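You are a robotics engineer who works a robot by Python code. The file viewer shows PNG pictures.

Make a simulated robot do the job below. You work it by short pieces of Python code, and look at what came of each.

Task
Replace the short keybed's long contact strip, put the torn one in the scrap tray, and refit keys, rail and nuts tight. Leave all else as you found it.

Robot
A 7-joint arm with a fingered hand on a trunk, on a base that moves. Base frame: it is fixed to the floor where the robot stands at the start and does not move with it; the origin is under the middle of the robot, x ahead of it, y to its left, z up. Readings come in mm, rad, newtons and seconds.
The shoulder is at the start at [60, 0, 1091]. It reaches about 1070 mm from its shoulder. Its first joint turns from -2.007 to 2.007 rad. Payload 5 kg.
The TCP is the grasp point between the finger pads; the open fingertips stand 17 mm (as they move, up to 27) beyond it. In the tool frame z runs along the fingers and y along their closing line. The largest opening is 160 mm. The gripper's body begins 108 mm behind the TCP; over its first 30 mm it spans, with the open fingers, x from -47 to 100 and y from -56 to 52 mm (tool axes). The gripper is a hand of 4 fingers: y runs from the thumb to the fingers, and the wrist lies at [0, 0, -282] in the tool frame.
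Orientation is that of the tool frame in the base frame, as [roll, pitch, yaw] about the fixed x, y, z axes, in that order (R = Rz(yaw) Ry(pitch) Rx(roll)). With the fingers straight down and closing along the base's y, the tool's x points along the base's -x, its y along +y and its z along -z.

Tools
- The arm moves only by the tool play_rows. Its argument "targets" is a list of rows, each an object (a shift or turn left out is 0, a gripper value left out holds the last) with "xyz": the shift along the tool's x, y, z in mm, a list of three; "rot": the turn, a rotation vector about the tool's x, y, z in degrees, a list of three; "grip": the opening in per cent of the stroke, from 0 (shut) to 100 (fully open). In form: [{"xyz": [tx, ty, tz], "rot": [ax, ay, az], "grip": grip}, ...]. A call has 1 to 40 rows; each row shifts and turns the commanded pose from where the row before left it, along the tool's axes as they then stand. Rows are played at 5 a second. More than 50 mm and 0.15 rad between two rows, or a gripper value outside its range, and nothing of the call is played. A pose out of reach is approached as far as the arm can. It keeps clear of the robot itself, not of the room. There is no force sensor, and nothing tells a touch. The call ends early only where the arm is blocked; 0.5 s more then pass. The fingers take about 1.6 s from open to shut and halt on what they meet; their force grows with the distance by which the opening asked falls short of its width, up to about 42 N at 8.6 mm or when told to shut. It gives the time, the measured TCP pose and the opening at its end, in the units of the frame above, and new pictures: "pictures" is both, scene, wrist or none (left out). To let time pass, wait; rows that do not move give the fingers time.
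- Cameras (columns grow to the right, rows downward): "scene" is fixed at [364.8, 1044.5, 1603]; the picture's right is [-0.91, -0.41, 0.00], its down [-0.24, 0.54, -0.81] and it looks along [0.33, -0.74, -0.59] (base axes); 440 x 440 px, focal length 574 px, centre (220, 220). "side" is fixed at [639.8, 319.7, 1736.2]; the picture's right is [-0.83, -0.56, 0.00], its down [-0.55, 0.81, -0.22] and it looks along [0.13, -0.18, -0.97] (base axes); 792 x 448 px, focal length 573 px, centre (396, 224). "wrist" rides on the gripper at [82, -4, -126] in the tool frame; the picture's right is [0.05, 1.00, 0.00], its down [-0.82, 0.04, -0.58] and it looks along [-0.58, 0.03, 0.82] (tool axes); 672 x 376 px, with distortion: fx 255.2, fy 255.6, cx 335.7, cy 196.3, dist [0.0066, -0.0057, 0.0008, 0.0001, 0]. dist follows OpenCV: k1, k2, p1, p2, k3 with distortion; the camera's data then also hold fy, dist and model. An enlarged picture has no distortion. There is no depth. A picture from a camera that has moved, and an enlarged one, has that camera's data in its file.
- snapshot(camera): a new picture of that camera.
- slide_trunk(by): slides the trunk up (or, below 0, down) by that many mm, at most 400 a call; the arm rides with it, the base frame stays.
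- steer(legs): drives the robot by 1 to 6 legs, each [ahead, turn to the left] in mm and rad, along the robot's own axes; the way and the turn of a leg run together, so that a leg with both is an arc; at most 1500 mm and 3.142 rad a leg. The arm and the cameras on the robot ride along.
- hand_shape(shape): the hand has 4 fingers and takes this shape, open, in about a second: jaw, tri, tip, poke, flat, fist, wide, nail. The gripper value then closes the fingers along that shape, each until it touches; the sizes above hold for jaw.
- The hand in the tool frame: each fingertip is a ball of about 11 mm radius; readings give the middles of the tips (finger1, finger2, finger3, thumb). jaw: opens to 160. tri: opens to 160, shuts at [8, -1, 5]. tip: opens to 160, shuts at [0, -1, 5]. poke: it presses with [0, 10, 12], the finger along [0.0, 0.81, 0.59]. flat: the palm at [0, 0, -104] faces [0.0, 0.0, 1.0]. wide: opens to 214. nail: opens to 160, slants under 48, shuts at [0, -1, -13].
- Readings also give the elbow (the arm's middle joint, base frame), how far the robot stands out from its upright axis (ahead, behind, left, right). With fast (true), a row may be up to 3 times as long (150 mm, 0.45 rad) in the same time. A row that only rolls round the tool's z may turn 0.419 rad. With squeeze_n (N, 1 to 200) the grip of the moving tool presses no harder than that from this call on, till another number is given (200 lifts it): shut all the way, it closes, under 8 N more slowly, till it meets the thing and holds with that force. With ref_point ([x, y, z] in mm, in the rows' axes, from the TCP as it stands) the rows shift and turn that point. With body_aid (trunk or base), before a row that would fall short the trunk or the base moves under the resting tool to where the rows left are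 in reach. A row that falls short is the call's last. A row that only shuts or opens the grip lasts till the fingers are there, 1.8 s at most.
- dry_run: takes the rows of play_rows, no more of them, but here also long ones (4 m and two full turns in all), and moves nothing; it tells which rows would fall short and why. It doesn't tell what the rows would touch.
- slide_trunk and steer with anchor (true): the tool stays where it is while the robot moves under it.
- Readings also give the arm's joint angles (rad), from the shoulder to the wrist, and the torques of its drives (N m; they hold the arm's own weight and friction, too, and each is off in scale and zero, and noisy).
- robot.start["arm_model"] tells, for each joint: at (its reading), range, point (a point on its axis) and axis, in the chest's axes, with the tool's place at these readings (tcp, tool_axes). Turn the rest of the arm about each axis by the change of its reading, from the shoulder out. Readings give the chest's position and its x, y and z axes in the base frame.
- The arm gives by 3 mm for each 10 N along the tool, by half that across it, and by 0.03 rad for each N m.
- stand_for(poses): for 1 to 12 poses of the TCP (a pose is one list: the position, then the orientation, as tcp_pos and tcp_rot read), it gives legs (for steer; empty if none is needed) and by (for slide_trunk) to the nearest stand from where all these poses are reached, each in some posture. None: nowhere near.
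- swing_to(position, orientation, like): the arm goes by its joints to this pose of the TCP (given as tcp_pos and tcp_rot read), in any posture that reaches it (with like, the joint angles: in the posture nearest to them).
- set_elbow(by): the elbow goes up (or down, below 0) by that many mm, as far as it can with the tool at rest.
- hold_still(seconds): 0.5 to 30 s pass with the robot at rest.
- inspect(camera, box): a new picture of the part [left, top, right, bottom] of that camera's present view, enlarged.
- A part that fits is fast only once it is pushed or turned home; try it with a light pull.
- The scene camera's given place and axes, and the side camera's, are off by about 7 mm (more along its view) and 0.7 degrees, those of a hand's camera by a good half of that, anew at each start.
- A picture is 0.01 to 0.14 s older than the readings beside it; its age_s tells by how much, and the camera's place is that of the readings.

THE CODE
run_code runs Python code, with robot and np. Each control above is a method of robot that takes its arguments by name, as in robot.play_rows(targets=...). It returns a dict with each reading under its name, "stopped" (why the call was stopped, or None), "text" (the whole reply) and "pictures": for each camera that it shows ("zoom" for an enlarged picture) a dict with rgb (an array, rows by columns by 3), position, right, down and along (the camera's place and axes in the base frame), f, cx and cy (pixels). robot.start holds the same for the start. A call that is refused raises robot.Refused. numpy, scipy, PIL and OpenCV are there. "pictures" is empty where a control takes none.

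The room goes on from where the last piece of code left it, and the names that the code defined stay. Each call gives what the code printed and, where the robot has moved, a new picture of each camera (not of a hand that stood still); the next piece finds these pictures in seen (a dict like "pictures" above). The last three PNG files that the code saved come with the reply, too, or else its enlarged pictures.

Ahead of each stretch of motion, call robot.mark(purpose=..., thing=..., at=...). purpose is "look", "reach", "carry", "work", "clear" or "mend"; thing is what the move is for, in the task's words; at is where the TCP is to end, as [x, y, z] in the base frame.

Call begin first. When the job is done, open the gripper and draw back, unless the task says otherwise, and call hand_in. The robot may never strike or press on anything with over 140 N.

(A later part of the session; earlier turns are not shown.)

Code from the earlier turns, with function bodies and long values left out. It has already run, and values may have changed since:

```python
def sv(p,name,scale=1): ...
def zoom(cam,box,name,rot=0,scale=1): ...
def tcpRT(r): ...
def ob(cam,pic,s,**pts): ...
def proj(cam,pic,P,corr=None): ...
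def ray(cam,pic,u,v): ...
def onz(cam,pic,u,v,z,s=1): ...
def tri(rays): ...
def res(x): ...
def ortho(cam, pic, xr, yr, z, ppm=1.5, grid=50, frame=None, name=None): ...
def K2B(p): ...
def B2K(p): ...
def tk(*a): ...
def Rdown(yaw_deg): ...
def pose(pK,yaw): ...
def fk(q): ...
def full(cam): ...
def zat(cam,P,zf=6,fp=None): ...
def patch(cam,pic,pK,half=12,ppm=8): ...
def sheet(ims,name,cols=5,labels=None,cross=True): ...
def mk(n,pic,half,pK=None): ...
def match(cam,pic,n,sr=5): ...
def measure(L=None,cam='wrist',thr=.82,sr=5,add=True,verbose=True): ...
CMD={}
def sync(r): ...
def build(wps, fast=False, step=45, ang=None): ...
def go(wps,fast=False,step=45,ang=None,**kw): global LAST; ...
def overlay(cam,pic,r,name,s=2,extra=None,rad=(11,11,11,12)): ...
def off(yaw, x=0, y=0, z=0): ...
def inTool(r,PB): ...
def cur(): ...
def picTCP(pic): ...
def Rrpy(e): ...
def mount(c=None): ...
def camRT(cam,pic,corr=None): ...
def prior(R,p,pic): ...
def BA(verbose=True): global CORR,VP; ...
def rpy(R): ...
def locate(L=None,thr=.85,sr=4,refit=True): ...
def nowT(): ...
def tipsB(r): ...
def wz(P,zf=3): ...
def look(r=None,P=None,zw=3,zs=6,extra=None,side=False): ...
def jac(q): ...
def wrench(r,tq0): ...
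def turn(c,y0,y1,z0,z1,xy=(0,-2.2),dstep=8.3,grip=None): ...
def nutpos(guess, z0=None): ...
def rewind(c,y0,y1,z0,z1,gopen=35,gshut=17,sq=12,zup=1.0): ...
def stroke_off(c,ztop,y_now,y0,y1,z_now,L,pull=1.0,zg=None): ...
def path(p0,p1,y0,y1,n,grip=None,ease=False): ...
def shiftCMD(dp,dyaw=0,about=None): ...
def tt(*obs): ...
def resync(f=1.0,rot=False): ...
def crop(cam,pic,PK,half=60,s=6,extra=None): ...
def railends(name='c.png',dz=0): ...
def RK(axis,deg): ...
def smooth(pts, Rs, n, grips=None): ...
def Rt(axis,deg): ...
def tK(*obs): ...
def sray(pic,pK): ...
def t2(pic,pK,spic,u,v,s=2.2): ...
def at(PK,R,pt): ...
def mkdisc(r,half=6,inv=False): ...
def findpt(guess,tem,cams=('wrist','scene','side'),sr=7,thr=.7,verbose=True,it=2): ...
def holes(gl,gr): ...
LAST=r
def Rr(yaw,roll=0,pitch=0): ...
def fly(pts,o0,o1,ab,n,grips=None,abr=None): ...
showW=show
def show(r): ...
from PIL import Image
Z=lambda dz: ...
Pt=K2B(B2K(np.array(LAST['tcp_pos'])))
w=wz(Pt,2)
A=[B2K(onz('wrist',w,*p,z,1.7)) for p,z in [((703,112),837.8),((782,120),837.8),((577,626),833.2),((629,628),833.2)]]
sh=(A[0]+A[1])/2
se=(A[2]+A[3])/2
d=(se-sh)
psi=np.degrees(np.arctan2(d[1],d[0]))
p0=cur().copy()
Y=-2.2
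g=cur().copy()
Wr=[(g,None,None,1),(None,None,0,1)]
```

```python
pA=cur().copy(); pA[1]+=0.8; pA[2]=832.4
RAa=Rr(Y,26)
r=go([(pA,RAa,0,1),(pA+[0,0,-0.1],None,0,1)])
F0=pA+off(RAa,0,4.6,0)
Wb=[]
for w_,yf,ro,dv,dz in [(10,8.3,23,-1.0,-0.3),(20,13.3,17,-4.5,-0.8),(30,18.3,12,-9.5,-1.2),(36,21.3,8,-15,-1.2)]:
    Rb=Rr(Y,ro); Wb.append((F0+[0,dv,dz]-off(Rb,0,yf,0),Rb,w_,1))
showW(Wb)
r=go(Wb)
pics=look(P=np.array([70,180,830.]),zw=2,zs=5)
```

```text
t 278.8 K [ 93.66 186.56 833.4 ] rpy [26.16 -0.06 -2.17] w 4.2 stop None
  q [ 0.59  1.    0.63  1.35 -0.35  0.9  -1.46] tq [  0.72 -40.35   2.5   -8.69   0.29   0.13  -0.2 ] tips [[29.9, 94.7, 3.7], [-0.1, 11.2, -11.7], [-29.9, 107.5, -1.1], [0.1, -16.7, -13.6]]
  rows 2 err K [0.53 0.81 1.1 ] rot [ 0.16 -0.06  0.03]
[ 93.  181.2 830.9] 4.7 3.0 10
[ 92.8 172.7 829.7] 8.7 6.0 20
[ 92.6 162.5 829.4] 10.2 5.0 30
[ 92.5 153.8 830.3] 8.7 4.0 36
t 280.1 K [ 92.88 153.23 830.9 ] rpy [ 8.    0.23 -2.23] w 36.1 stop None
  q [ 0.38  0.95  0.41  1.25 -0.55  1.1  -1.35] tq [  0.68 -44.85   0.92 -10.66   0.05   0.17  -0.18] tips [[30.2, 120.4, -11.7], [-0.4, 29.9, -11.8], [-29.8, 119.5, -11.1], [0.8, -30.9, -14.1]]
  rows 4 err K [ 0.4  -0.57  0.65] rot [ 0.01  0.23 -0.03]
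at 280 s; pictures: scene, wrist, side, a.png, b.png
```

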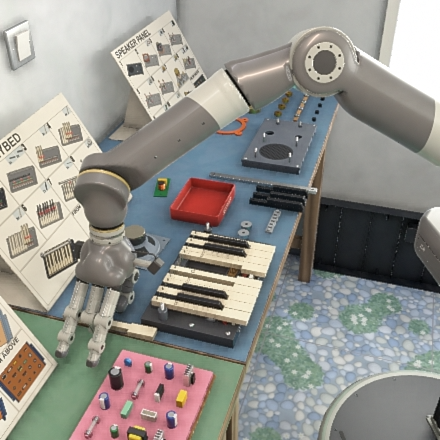

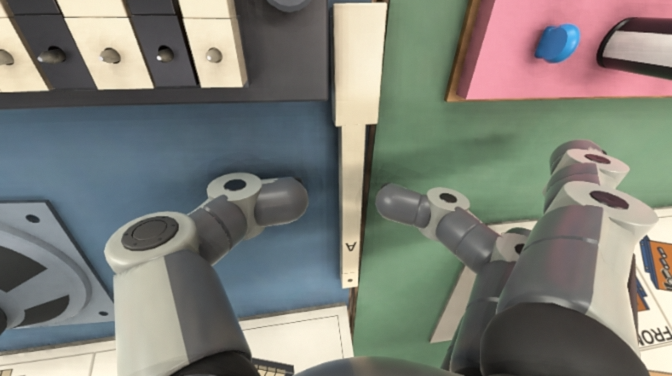

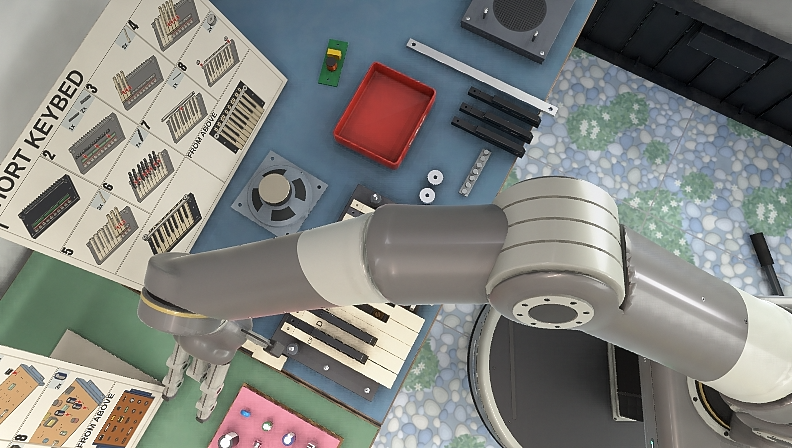

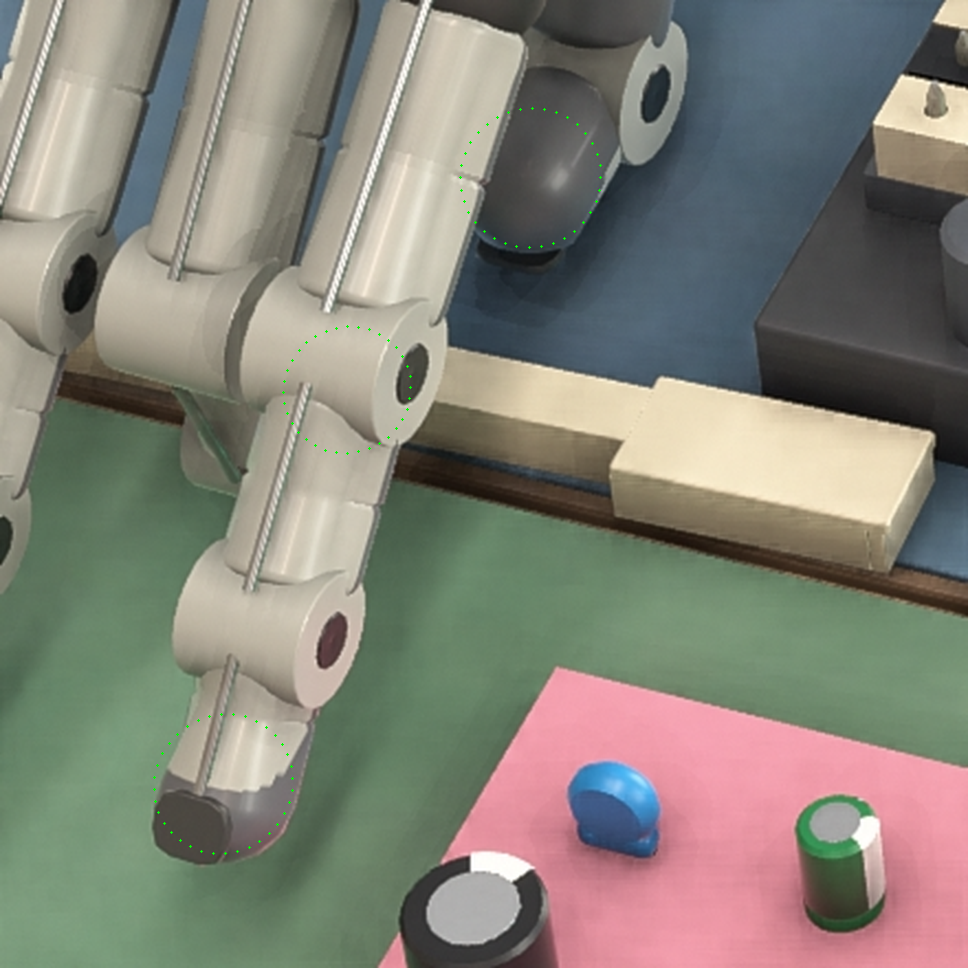

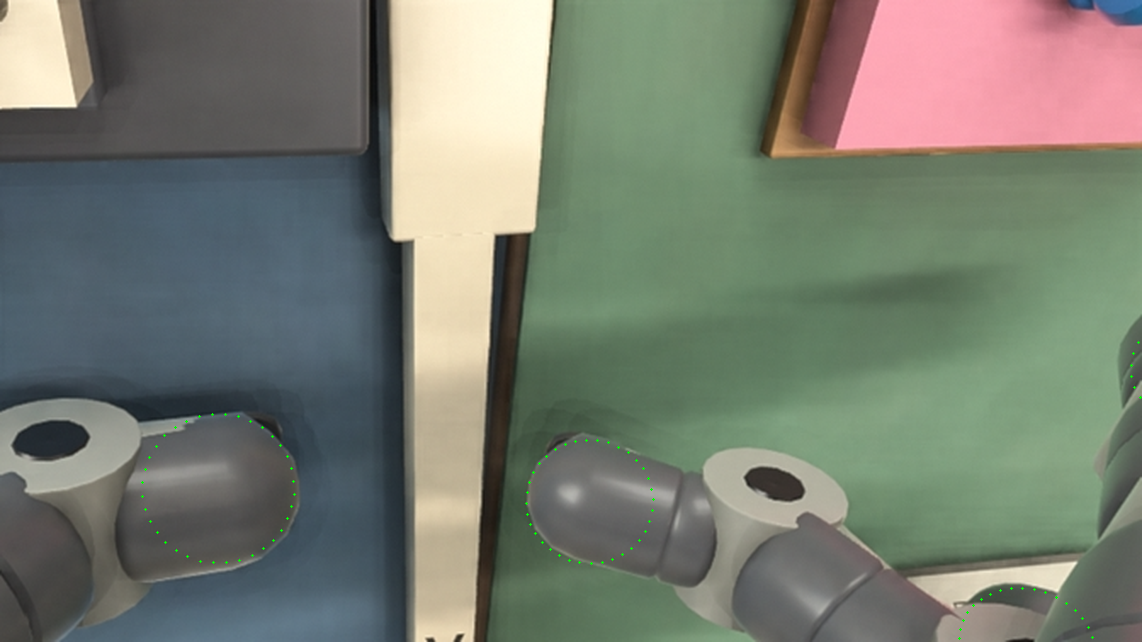

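```python
resync()
p0=cur().copy()
g=np.array([-48,11.9,859.6])
robot.mark(purpose="reach",thing="white key G",at=[float(x) for x in K2B(g)])
pts=[p0,p0+[0,2,22],np.array([78,138,885]),np.array([20,80,902]),np.array([-38,22,895]),g+[0,0,20],g+[0,0,8]]
W=fly(pts,(Y,8),(0,4),(0.2,0.8),15,grips=([0,0.2,0.6,1],[36,36,9.5,9.5]))
r=go(W)
pics=look(zw=4,zs=4)
```

```text
t 283.5 K [-48.18  12.3  865.3 ] rpy [4.39 0.06 0.24] w 9.9 stop None
  q [ 0.64  0.53  0.44  1.92 -0.44  0.85 -1.41] tq [  0.69 -33.16  -0.11  -9.19   0.09   0.08  -0.25] tips [[29.6, 121.9, -11.4], [-0.2, 14.7, -11.9], [-30.0, 125.4, -14.8], [-0.3, -18.4, -14.0]]
  rows 15 err K [-0.18  0.4  -2.3 ] rot [0.39 0.06 0.24]
at 284 s; pictures: scene, wrist, side, a.png, b.png
```

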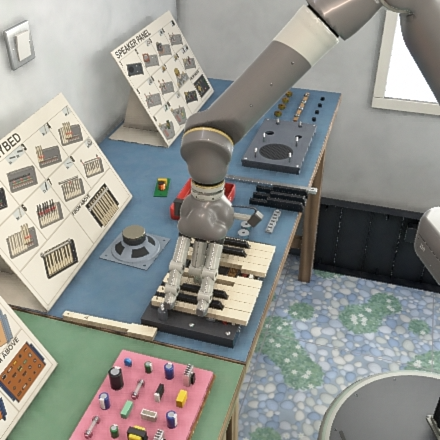

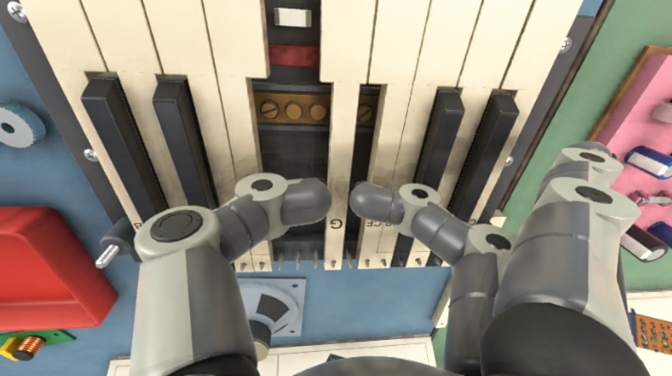

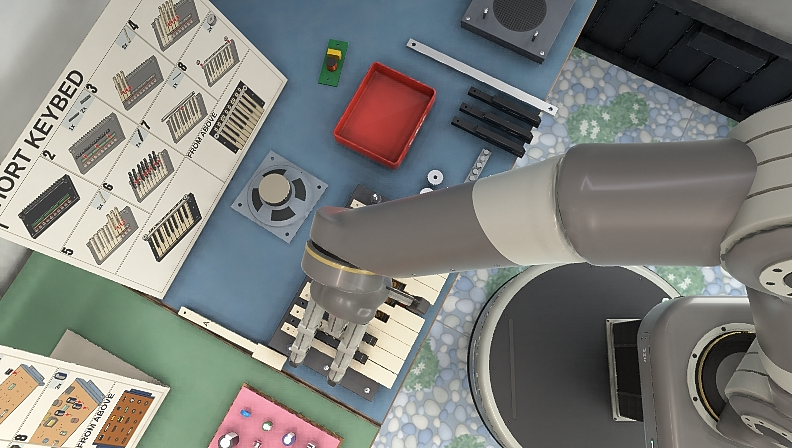

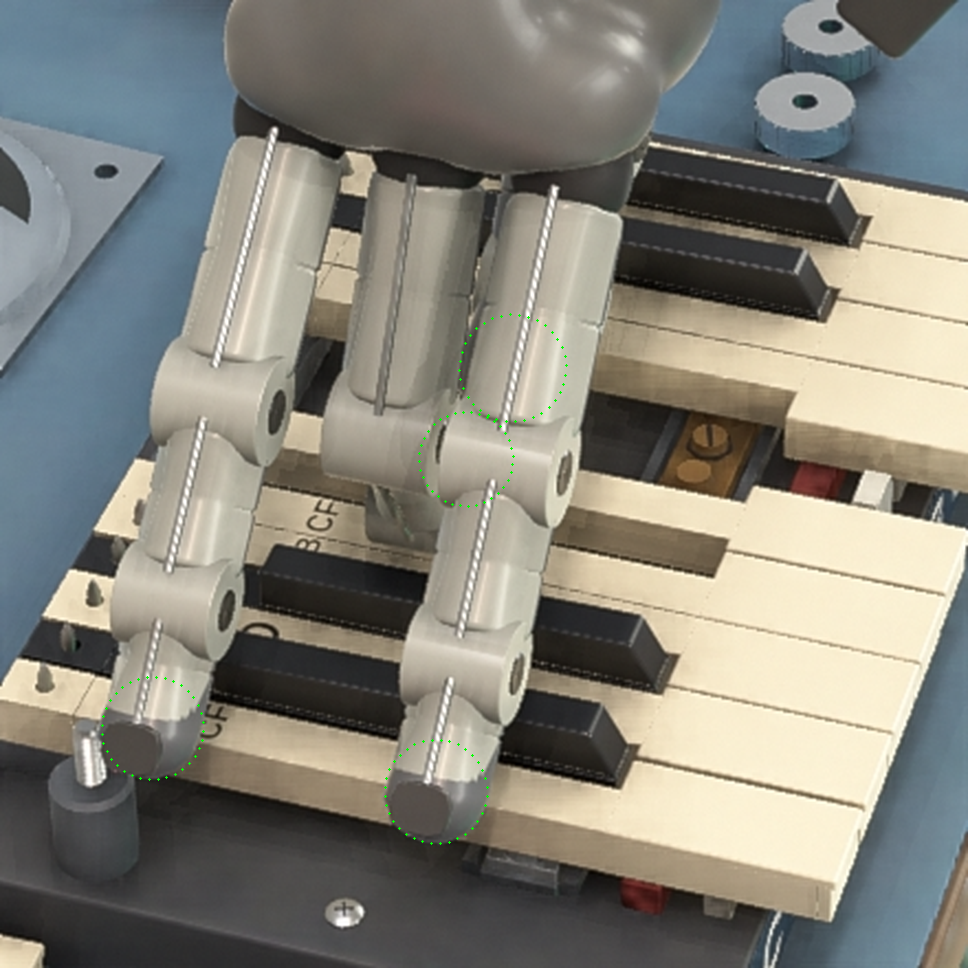

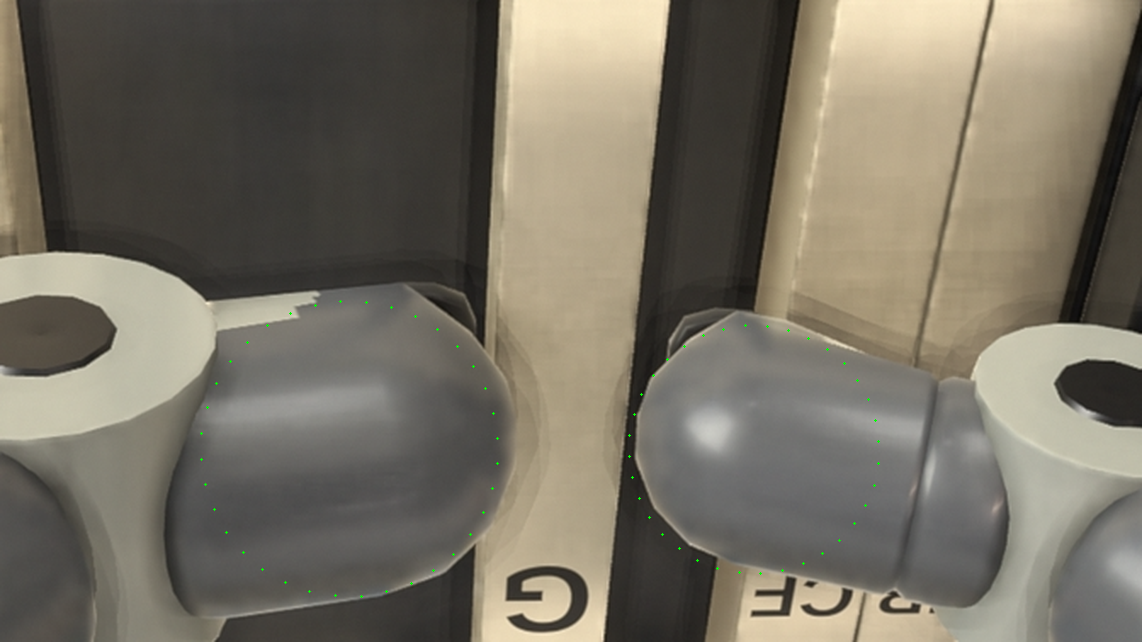

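```python
g=cur()+[0,-0.6,-5.8]
r=go([(g+[0,0,2],None,None,1),(g,None,None,1)])
pics=look(zw=4,zs=4)
```

```text
t 284.1 K [-47.77  12.35 862.2 ] rpy [4.39 0.06 0.24] w 9.9 stop None
  q [ 0.64  0.54  0.44  1.92 -0.44  0.84 -1.4 ] tq [  0.04 -31.07   0.43  -8.42   0.16   0.05  -0.23] tips [[29.6, 121.9, -11.4], [-0.2, 14.7, -11.9], [-30.0, 125.4, -14.8], [-0.3, -18.4, -14.0]]
  rows 2 err K [0.23 1.05 0.4 ] rot [0.39 0.06 0.24]
at 284 s; pictures: scene, wrist, side, a.png, b.png
```

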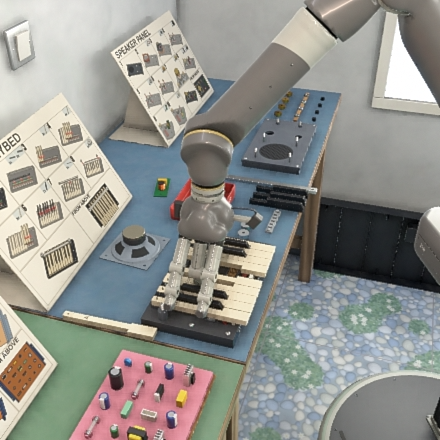

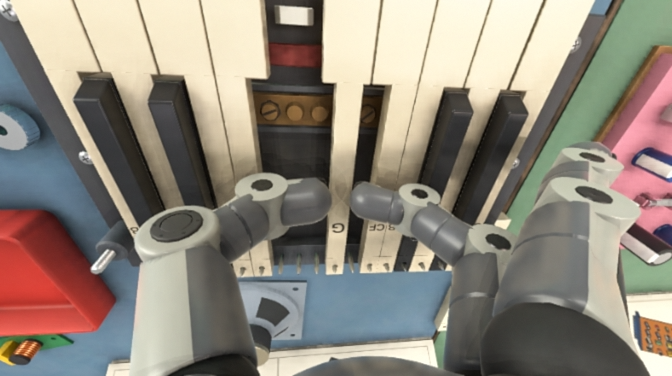

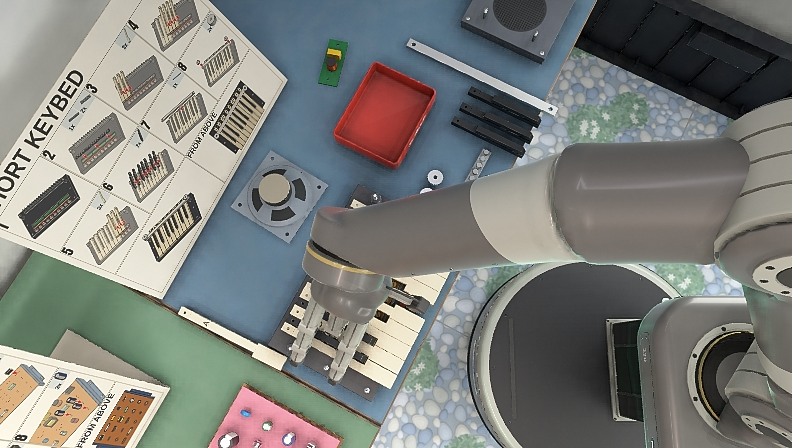

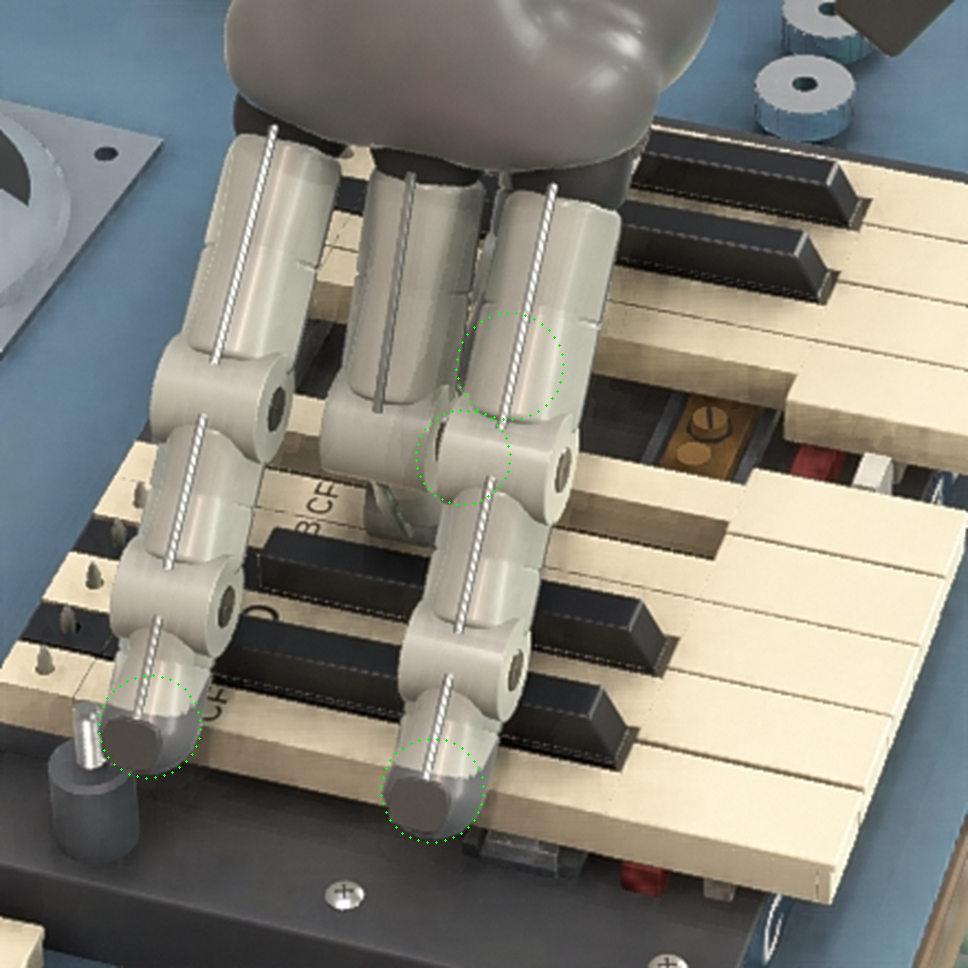

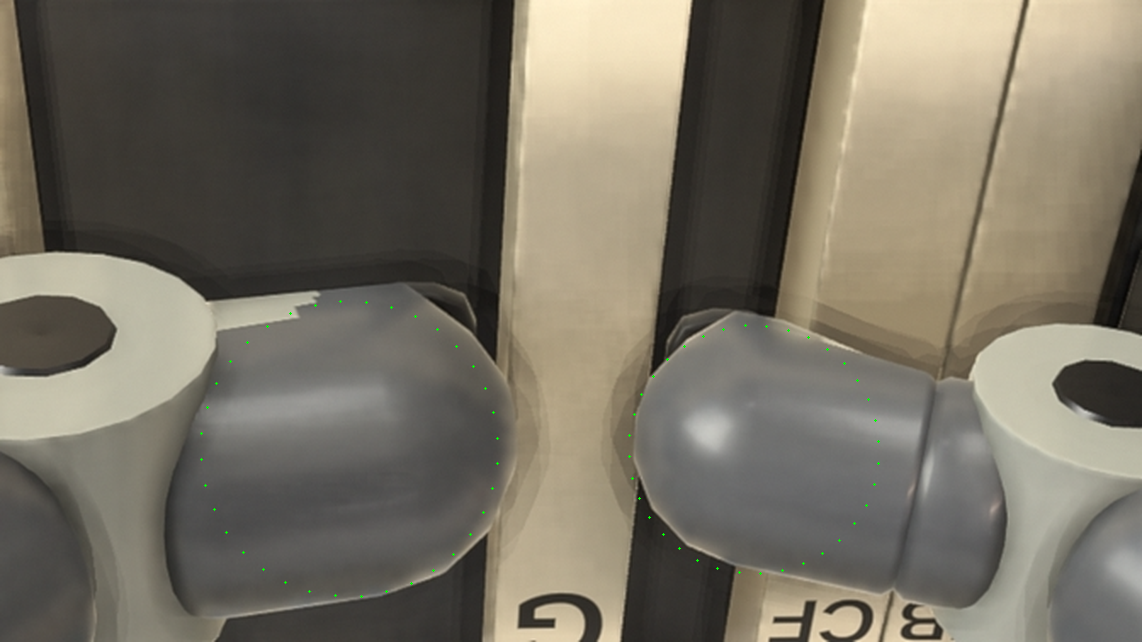

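```python
g=cur()+[0,0.5,-2.6]
r=go([(g,None,None,1),(g+[0,0,-0.05],None,None,1)])
pics=look(zw=4,zs=4)
```

```text
t 284.6 K [-47.84  12.66 860.6 ] rpy [ 4.39 -0.06  0.24] w 9.6 stop None
  q [ 0.64  0.54  0.44  1.92 -0.44  0.84 -1.4 ] tq [  0.46 -29.66  -0.41  -8.17   0.04   0.14  -0.23] tips [[29.6, 121.9, -11.4], [-0.2, 14.7, -11.9], [-30.0, 125.4, -14.8], [-0.2, -17.2, -13.8]]
  rows 2 err K [0.16 0.86 1.45] rot [ 0.39 -0.06  0.24]
at 285 s; pictures: scene, wrist, side, a.png, b.png
```

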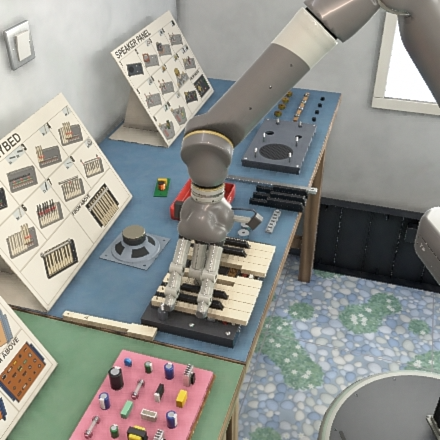

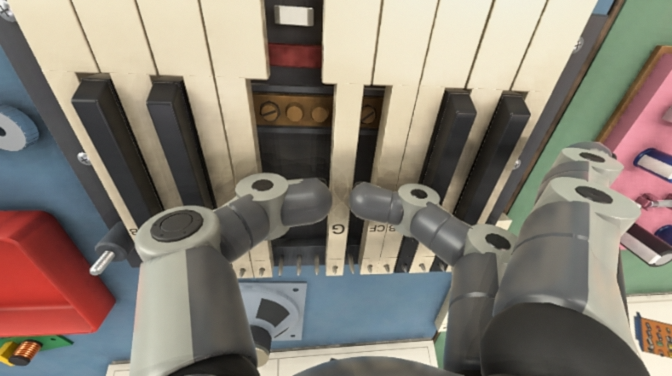

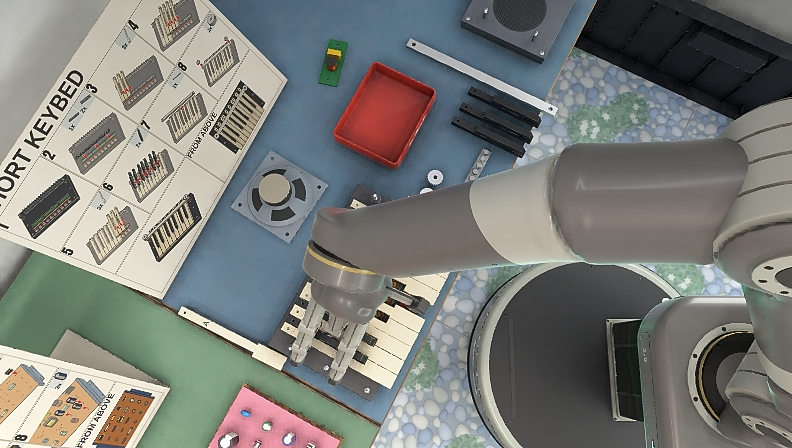

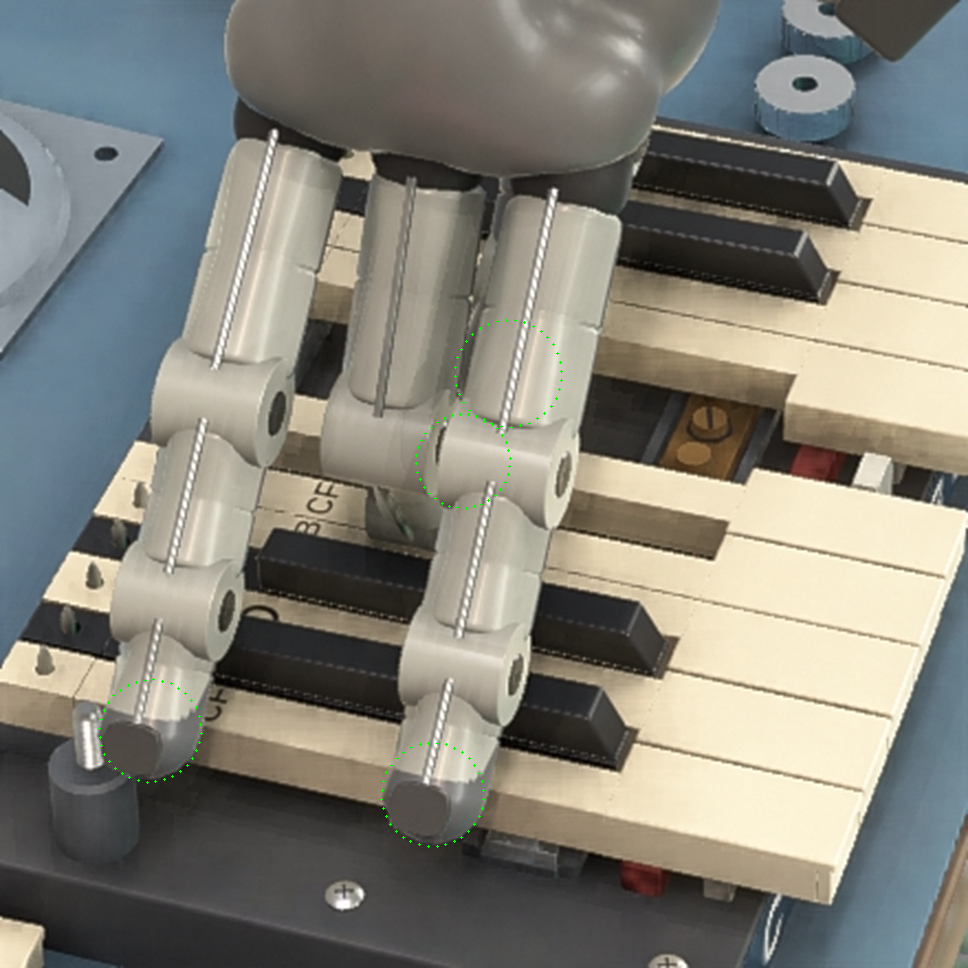

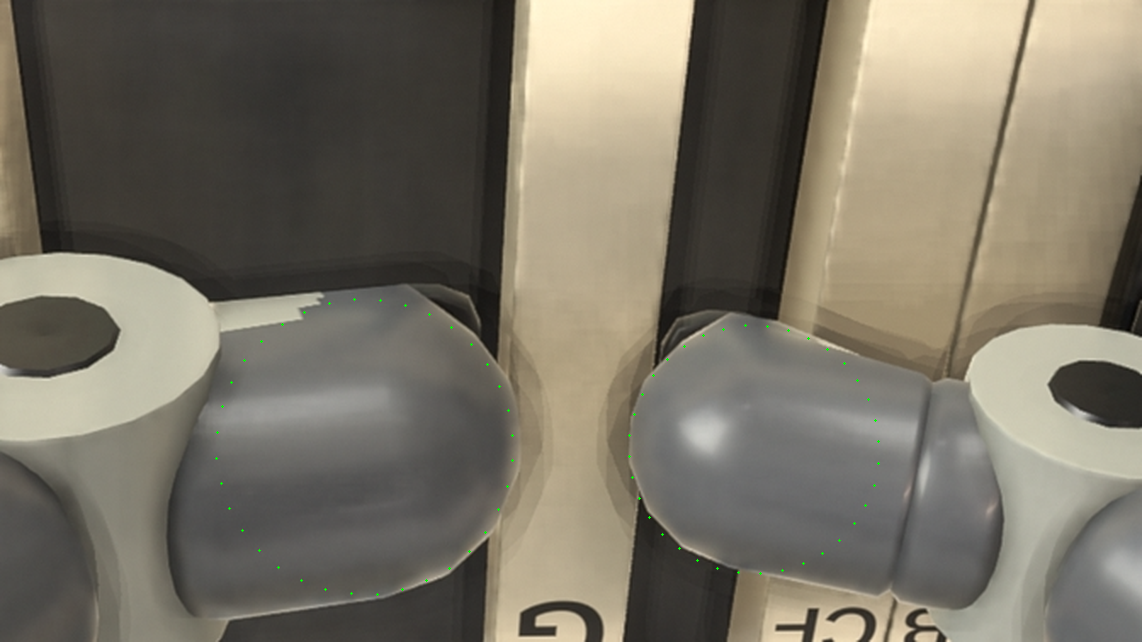

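```python
g=cur()+[0,0.3,0]
r=go([(g,Rr(0,5.6),6.3,1),(g+[0,0,-0.05],None,6.3,1),(g,None,6.3,1)])
pics=look(zw=4,zs=4)
```

```text
t 285.7 K [-48.75  13.47 860.4 ] rpy [ 5.48 -0.17  0.12] w 7.3 stop None
  q [ 0.66  0.54  0.45  1.92 -0.42  0.82 -1.42] tq [  0.99 -29.66  -0.21  -7.82   0.06   0.03  -0.27] tips [[30.3, 107.0, -1.9], [-0.7, 12.6, -13.0], [-30.5, 107.4, -1.0], [-0.4, -15.9, -15.3]]
  rows 3 err K [-0.75  1.37  1.25] rot [-0.12 -0.17  0.12]
at 286 s; pictures: scene, wrist, side, a.png, b.png
```

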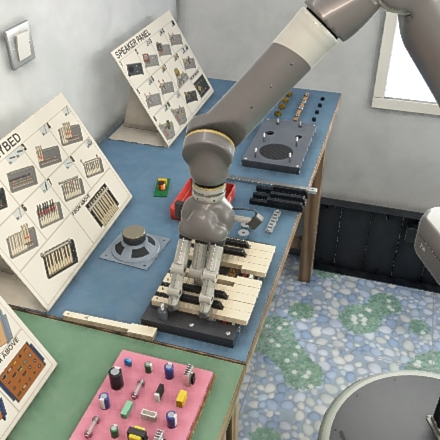

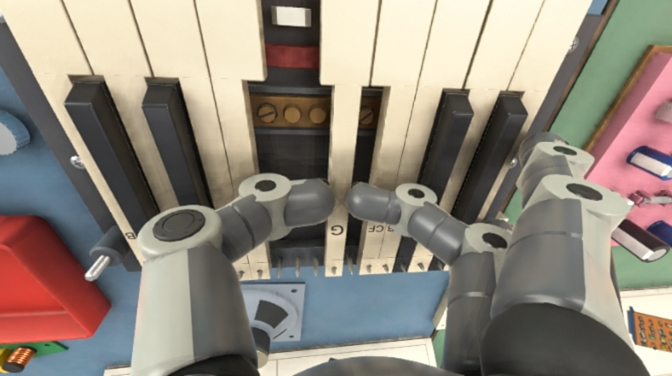

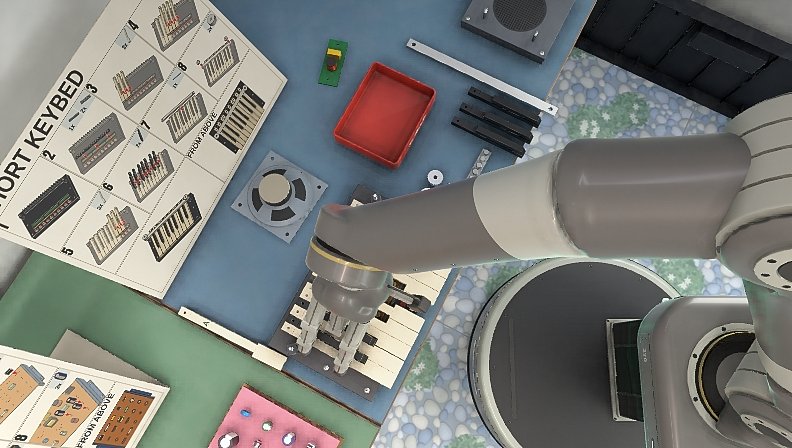

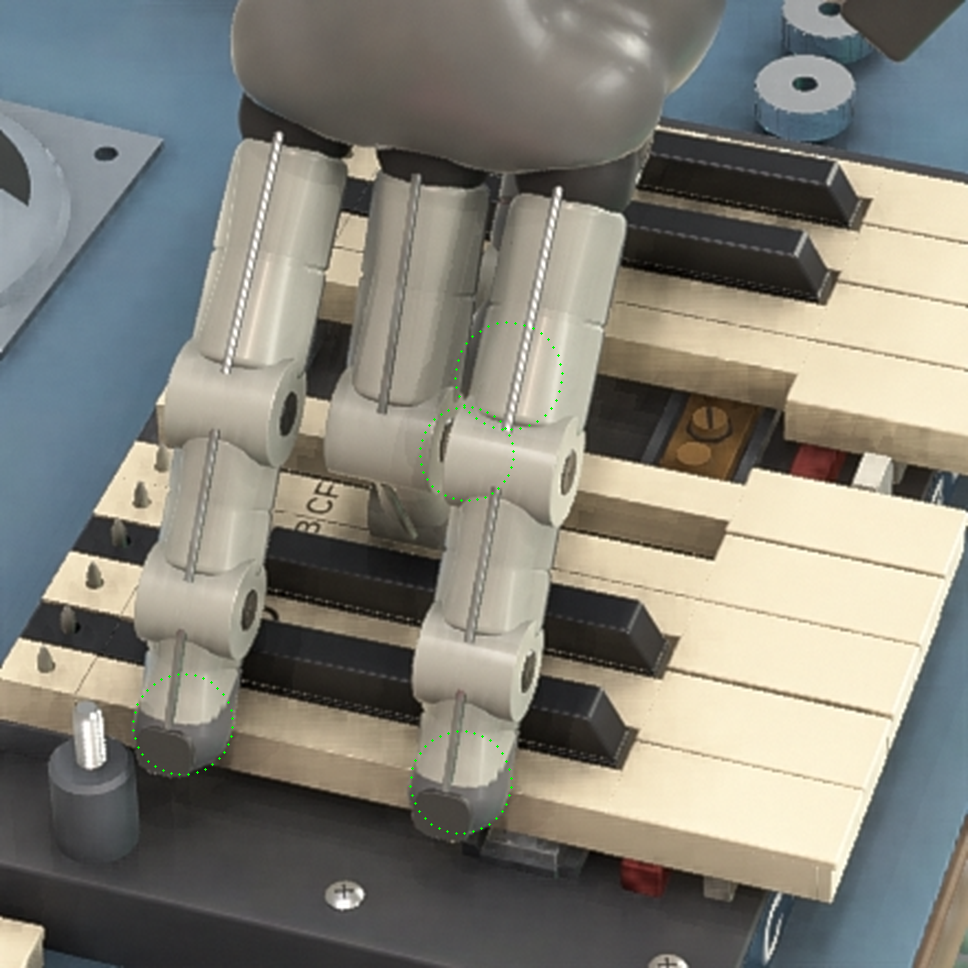

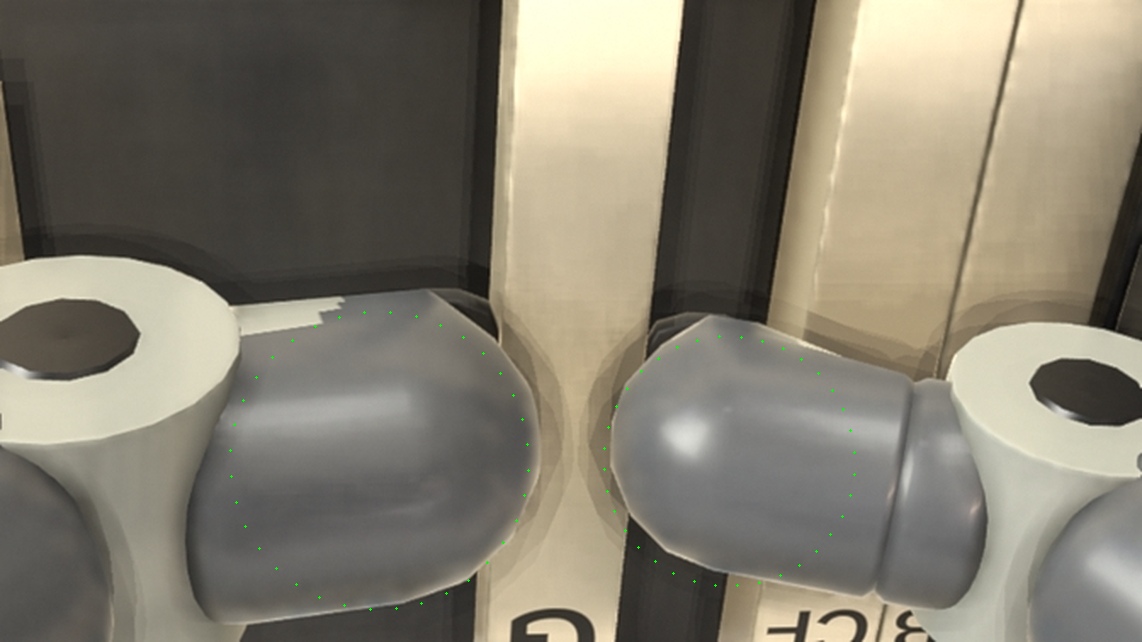

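```python
g=cur().copy()
robot.mark(purpose="carry",thing="white key G",at=[float(x) for x in K2B(np.array([147,78,828.]))])
r=go([(g+[0,0,1.2],None,0,1),(g+[0,0,5],None,0,1),(g+[0,0,10],None,0,1),(g+[0,0,16],None,0,1),(g+[0,0,23],None,0,1)],squeeze_n=7)
pics=look(P=np.array([-60,12,872.]),zw=1.3,zs=3.5)
```

```text
t 287.1 K [-47.81  13.77 882.  ] rpy [ 5.65 -0.29  0.12] w 5.4 stop None
  q [ 0.67  0.5   0.47  1.92 -0.41  0.87 -1.45] tq [  0.28 -31.2   -0.22  -9.83   0.03   0.25  -0.24] tips [[29.9, 96.7, 4.5], [-0.2, 12.3, -12.0], [-29.5, 94.6, 3.9], [0.0, -16.5, -14.5]]
  rows 5 err K [ 0.19  1.67 -0.15] rot [ 0.05 -0.29  0.12]
at 287 s; pictures: scene, wrist, side, a.png, b.png
```

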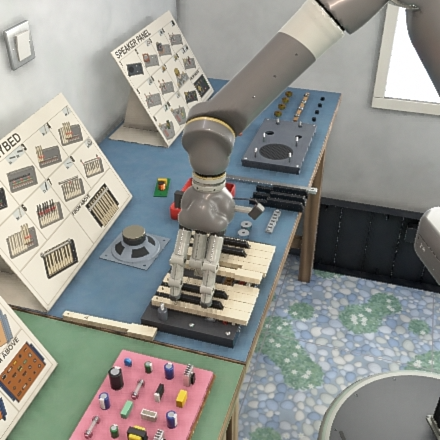

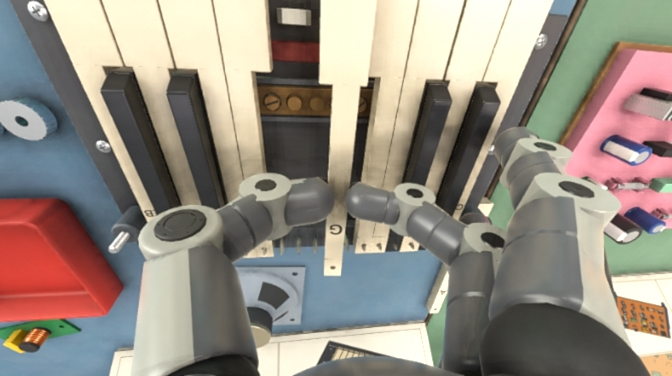

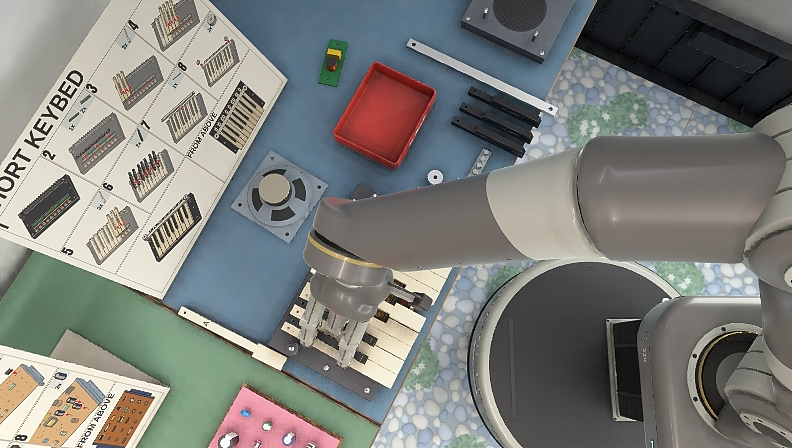

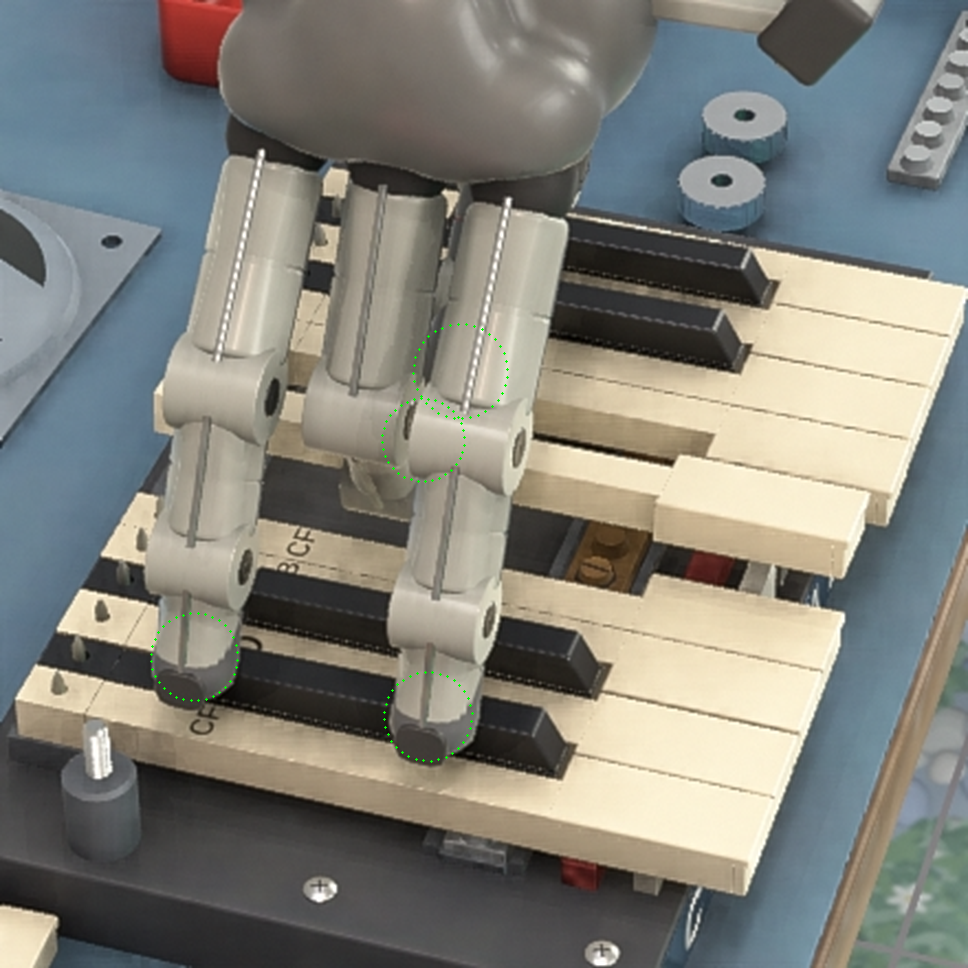

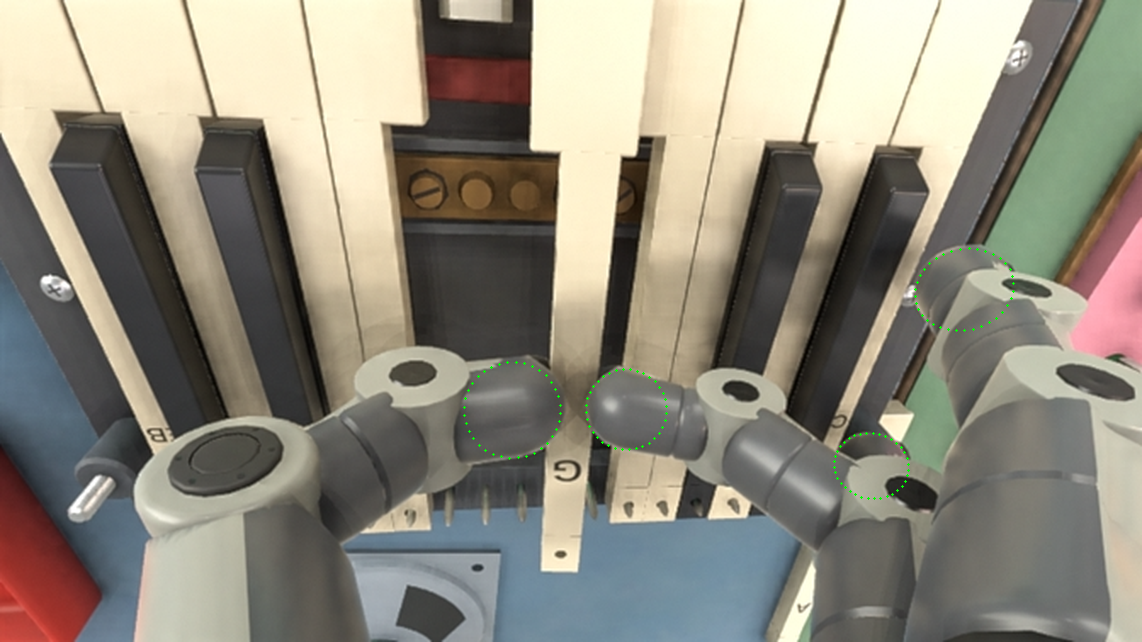

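```python
print(cur())
print(CMD)
```

```text
[-48.    12.1  882.15]
{'R': array([[-0.99, -0.11, -0.01],
       [-0.11,  0.99,  0.1 ],
       [-0.  ,  0.1 , -1.  ]]), 'p': array([739.9 , 276.72, 882.15]), 'g': 0}
at 287 s; pictures: none, as the robot has not moved
```

```python
ps=full('side'); pc=full('scene')
ortho('side',ps,(-220,280),(-150,300),825,2.0,50,K2B,'a.png')
ortho('scene',pc,(-220,280),(-150,300),825,2.0,50,K2B,'b.png')
Image.fromarray(np.asarray(full('wrist')['rgb']).astype(np.uint8)).resize((1344,752),Image.LANCZOS).save('c.png')
```

```text
at 287 s; pictures: a.png, b.png, c.png
```

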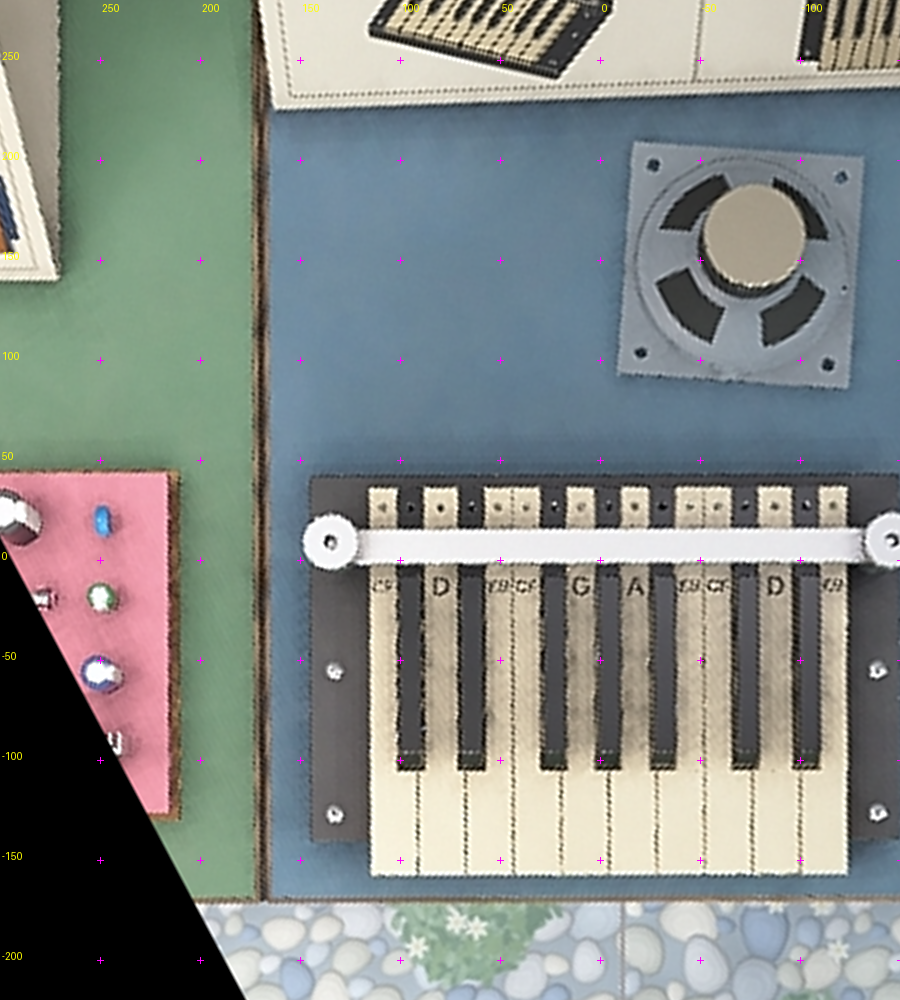

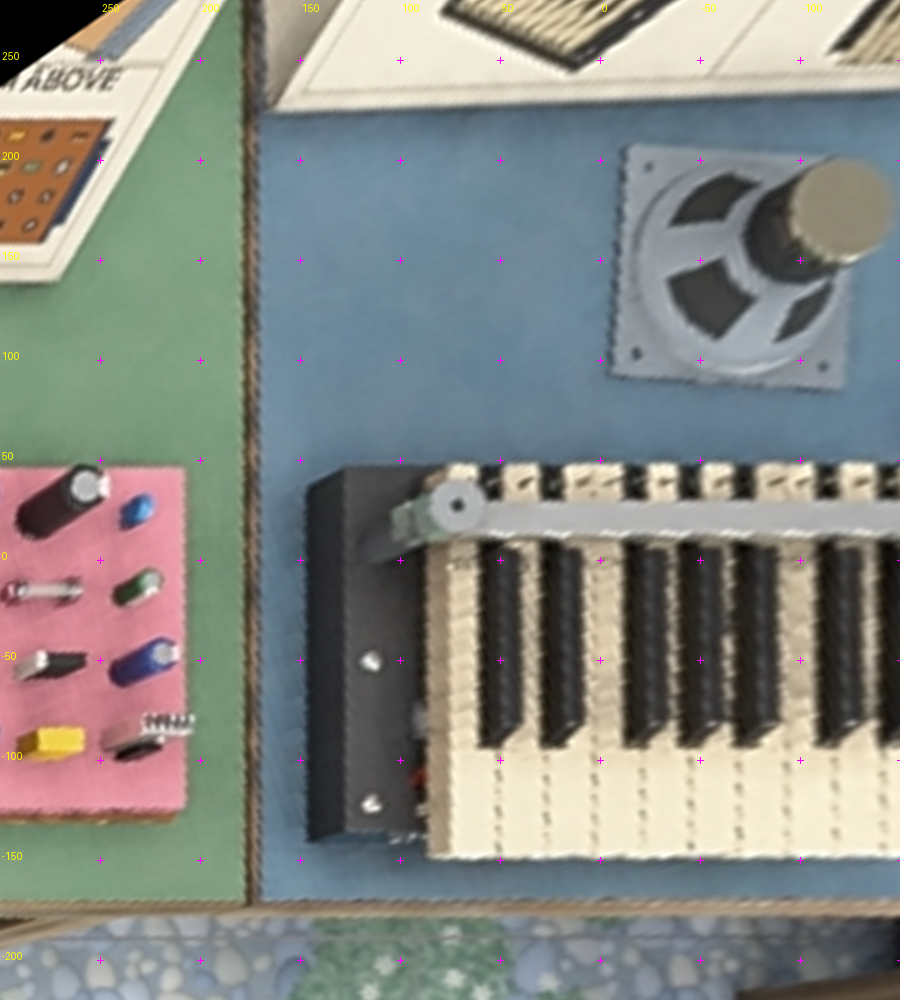

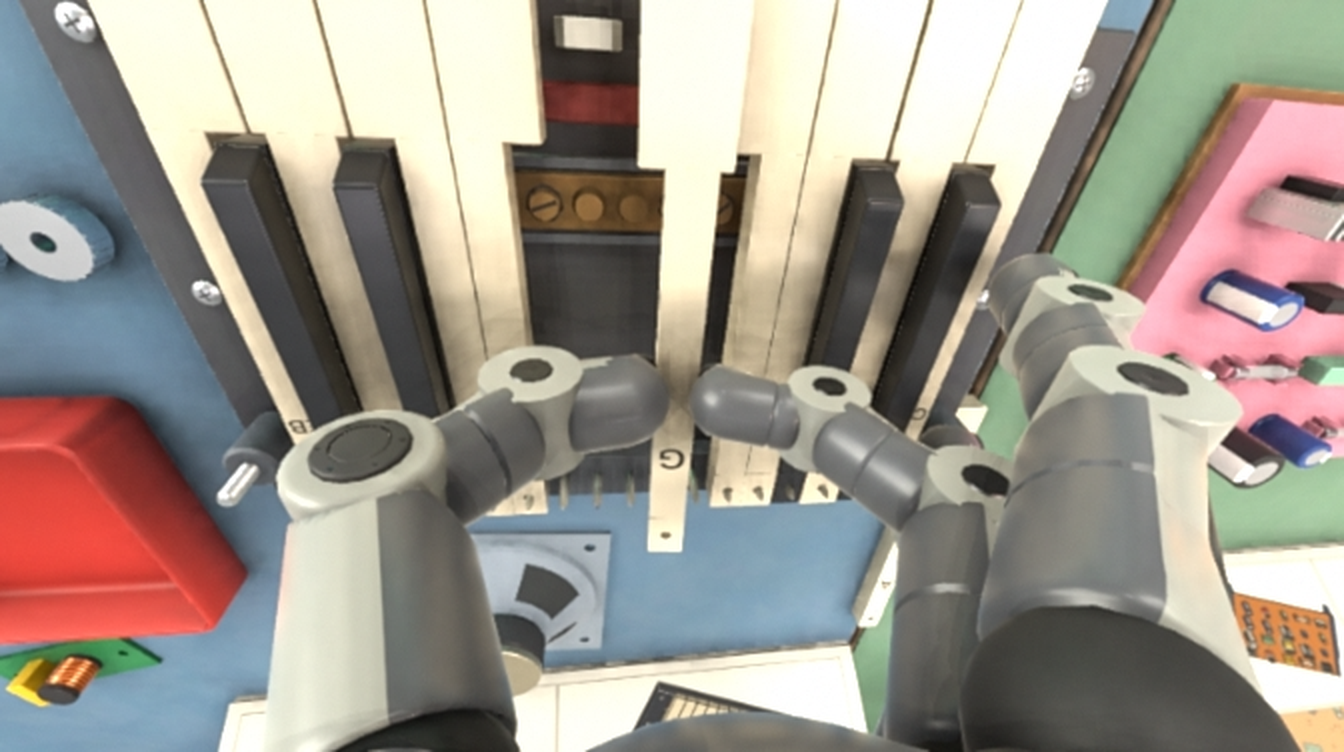

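```python
p0=cur()
W=fly([p0,(-46,12.5,901),(20,30,905),(147,78,900),(147,78,831.5)],(0,5.6),(35,11),(0.15,0.72),17,abr=(0.4,0.9))
showW(W)
d=robot.dry_run(targets=build(W)[0]); print(d['text'][:400])
```

```text
[-46.6  12.4 887.8] 5.8 0.0 None
[-42.9  13.4 895.4] 8.5 0.0 None
[-33.6  15.8 900.7] 11.0 1.1 None
[-18.1  19.9 902.7] 16.1 3.0 None
[  0.4  24.8 903.8] 19.3 3.6 None
[ 20.7  30.7 904.6] 21.1 3.9 None
[ 41.9  38.3 904.1] 22.5 4.2 None
[ 63.7  46.5 903.3] 23.3 4.3 None
[ 85.7  54.8 902.4] 23.6 4.2 None
[107.5  63.1 901.6] 23.3 3.9 None
[128.3  70.9 900.5] 22.3 3.5 None
[143.1  76.5 894.6] 16.9 3.0 None
[146.8  77.9 879.1] 16.0 0.9 None
[147.   78.  862.4] 16.7 0.6 None
[147.   78.  848.5] 14.0 0.5 None
[147.  78. 838.] 10.5 0.1 None
[147.   78.  831.5] 6.5 0.0 None
every row is in reach
fingertips at the last pose, as now bent (base frame): [[841.0, 417.0, 845.0], [920.0, 373.0, 845.0], [886.0, 456.0, 845.0], [938.0, 352.0, 842.0]]
at 287 s; pictures: scene, wrist, side
```

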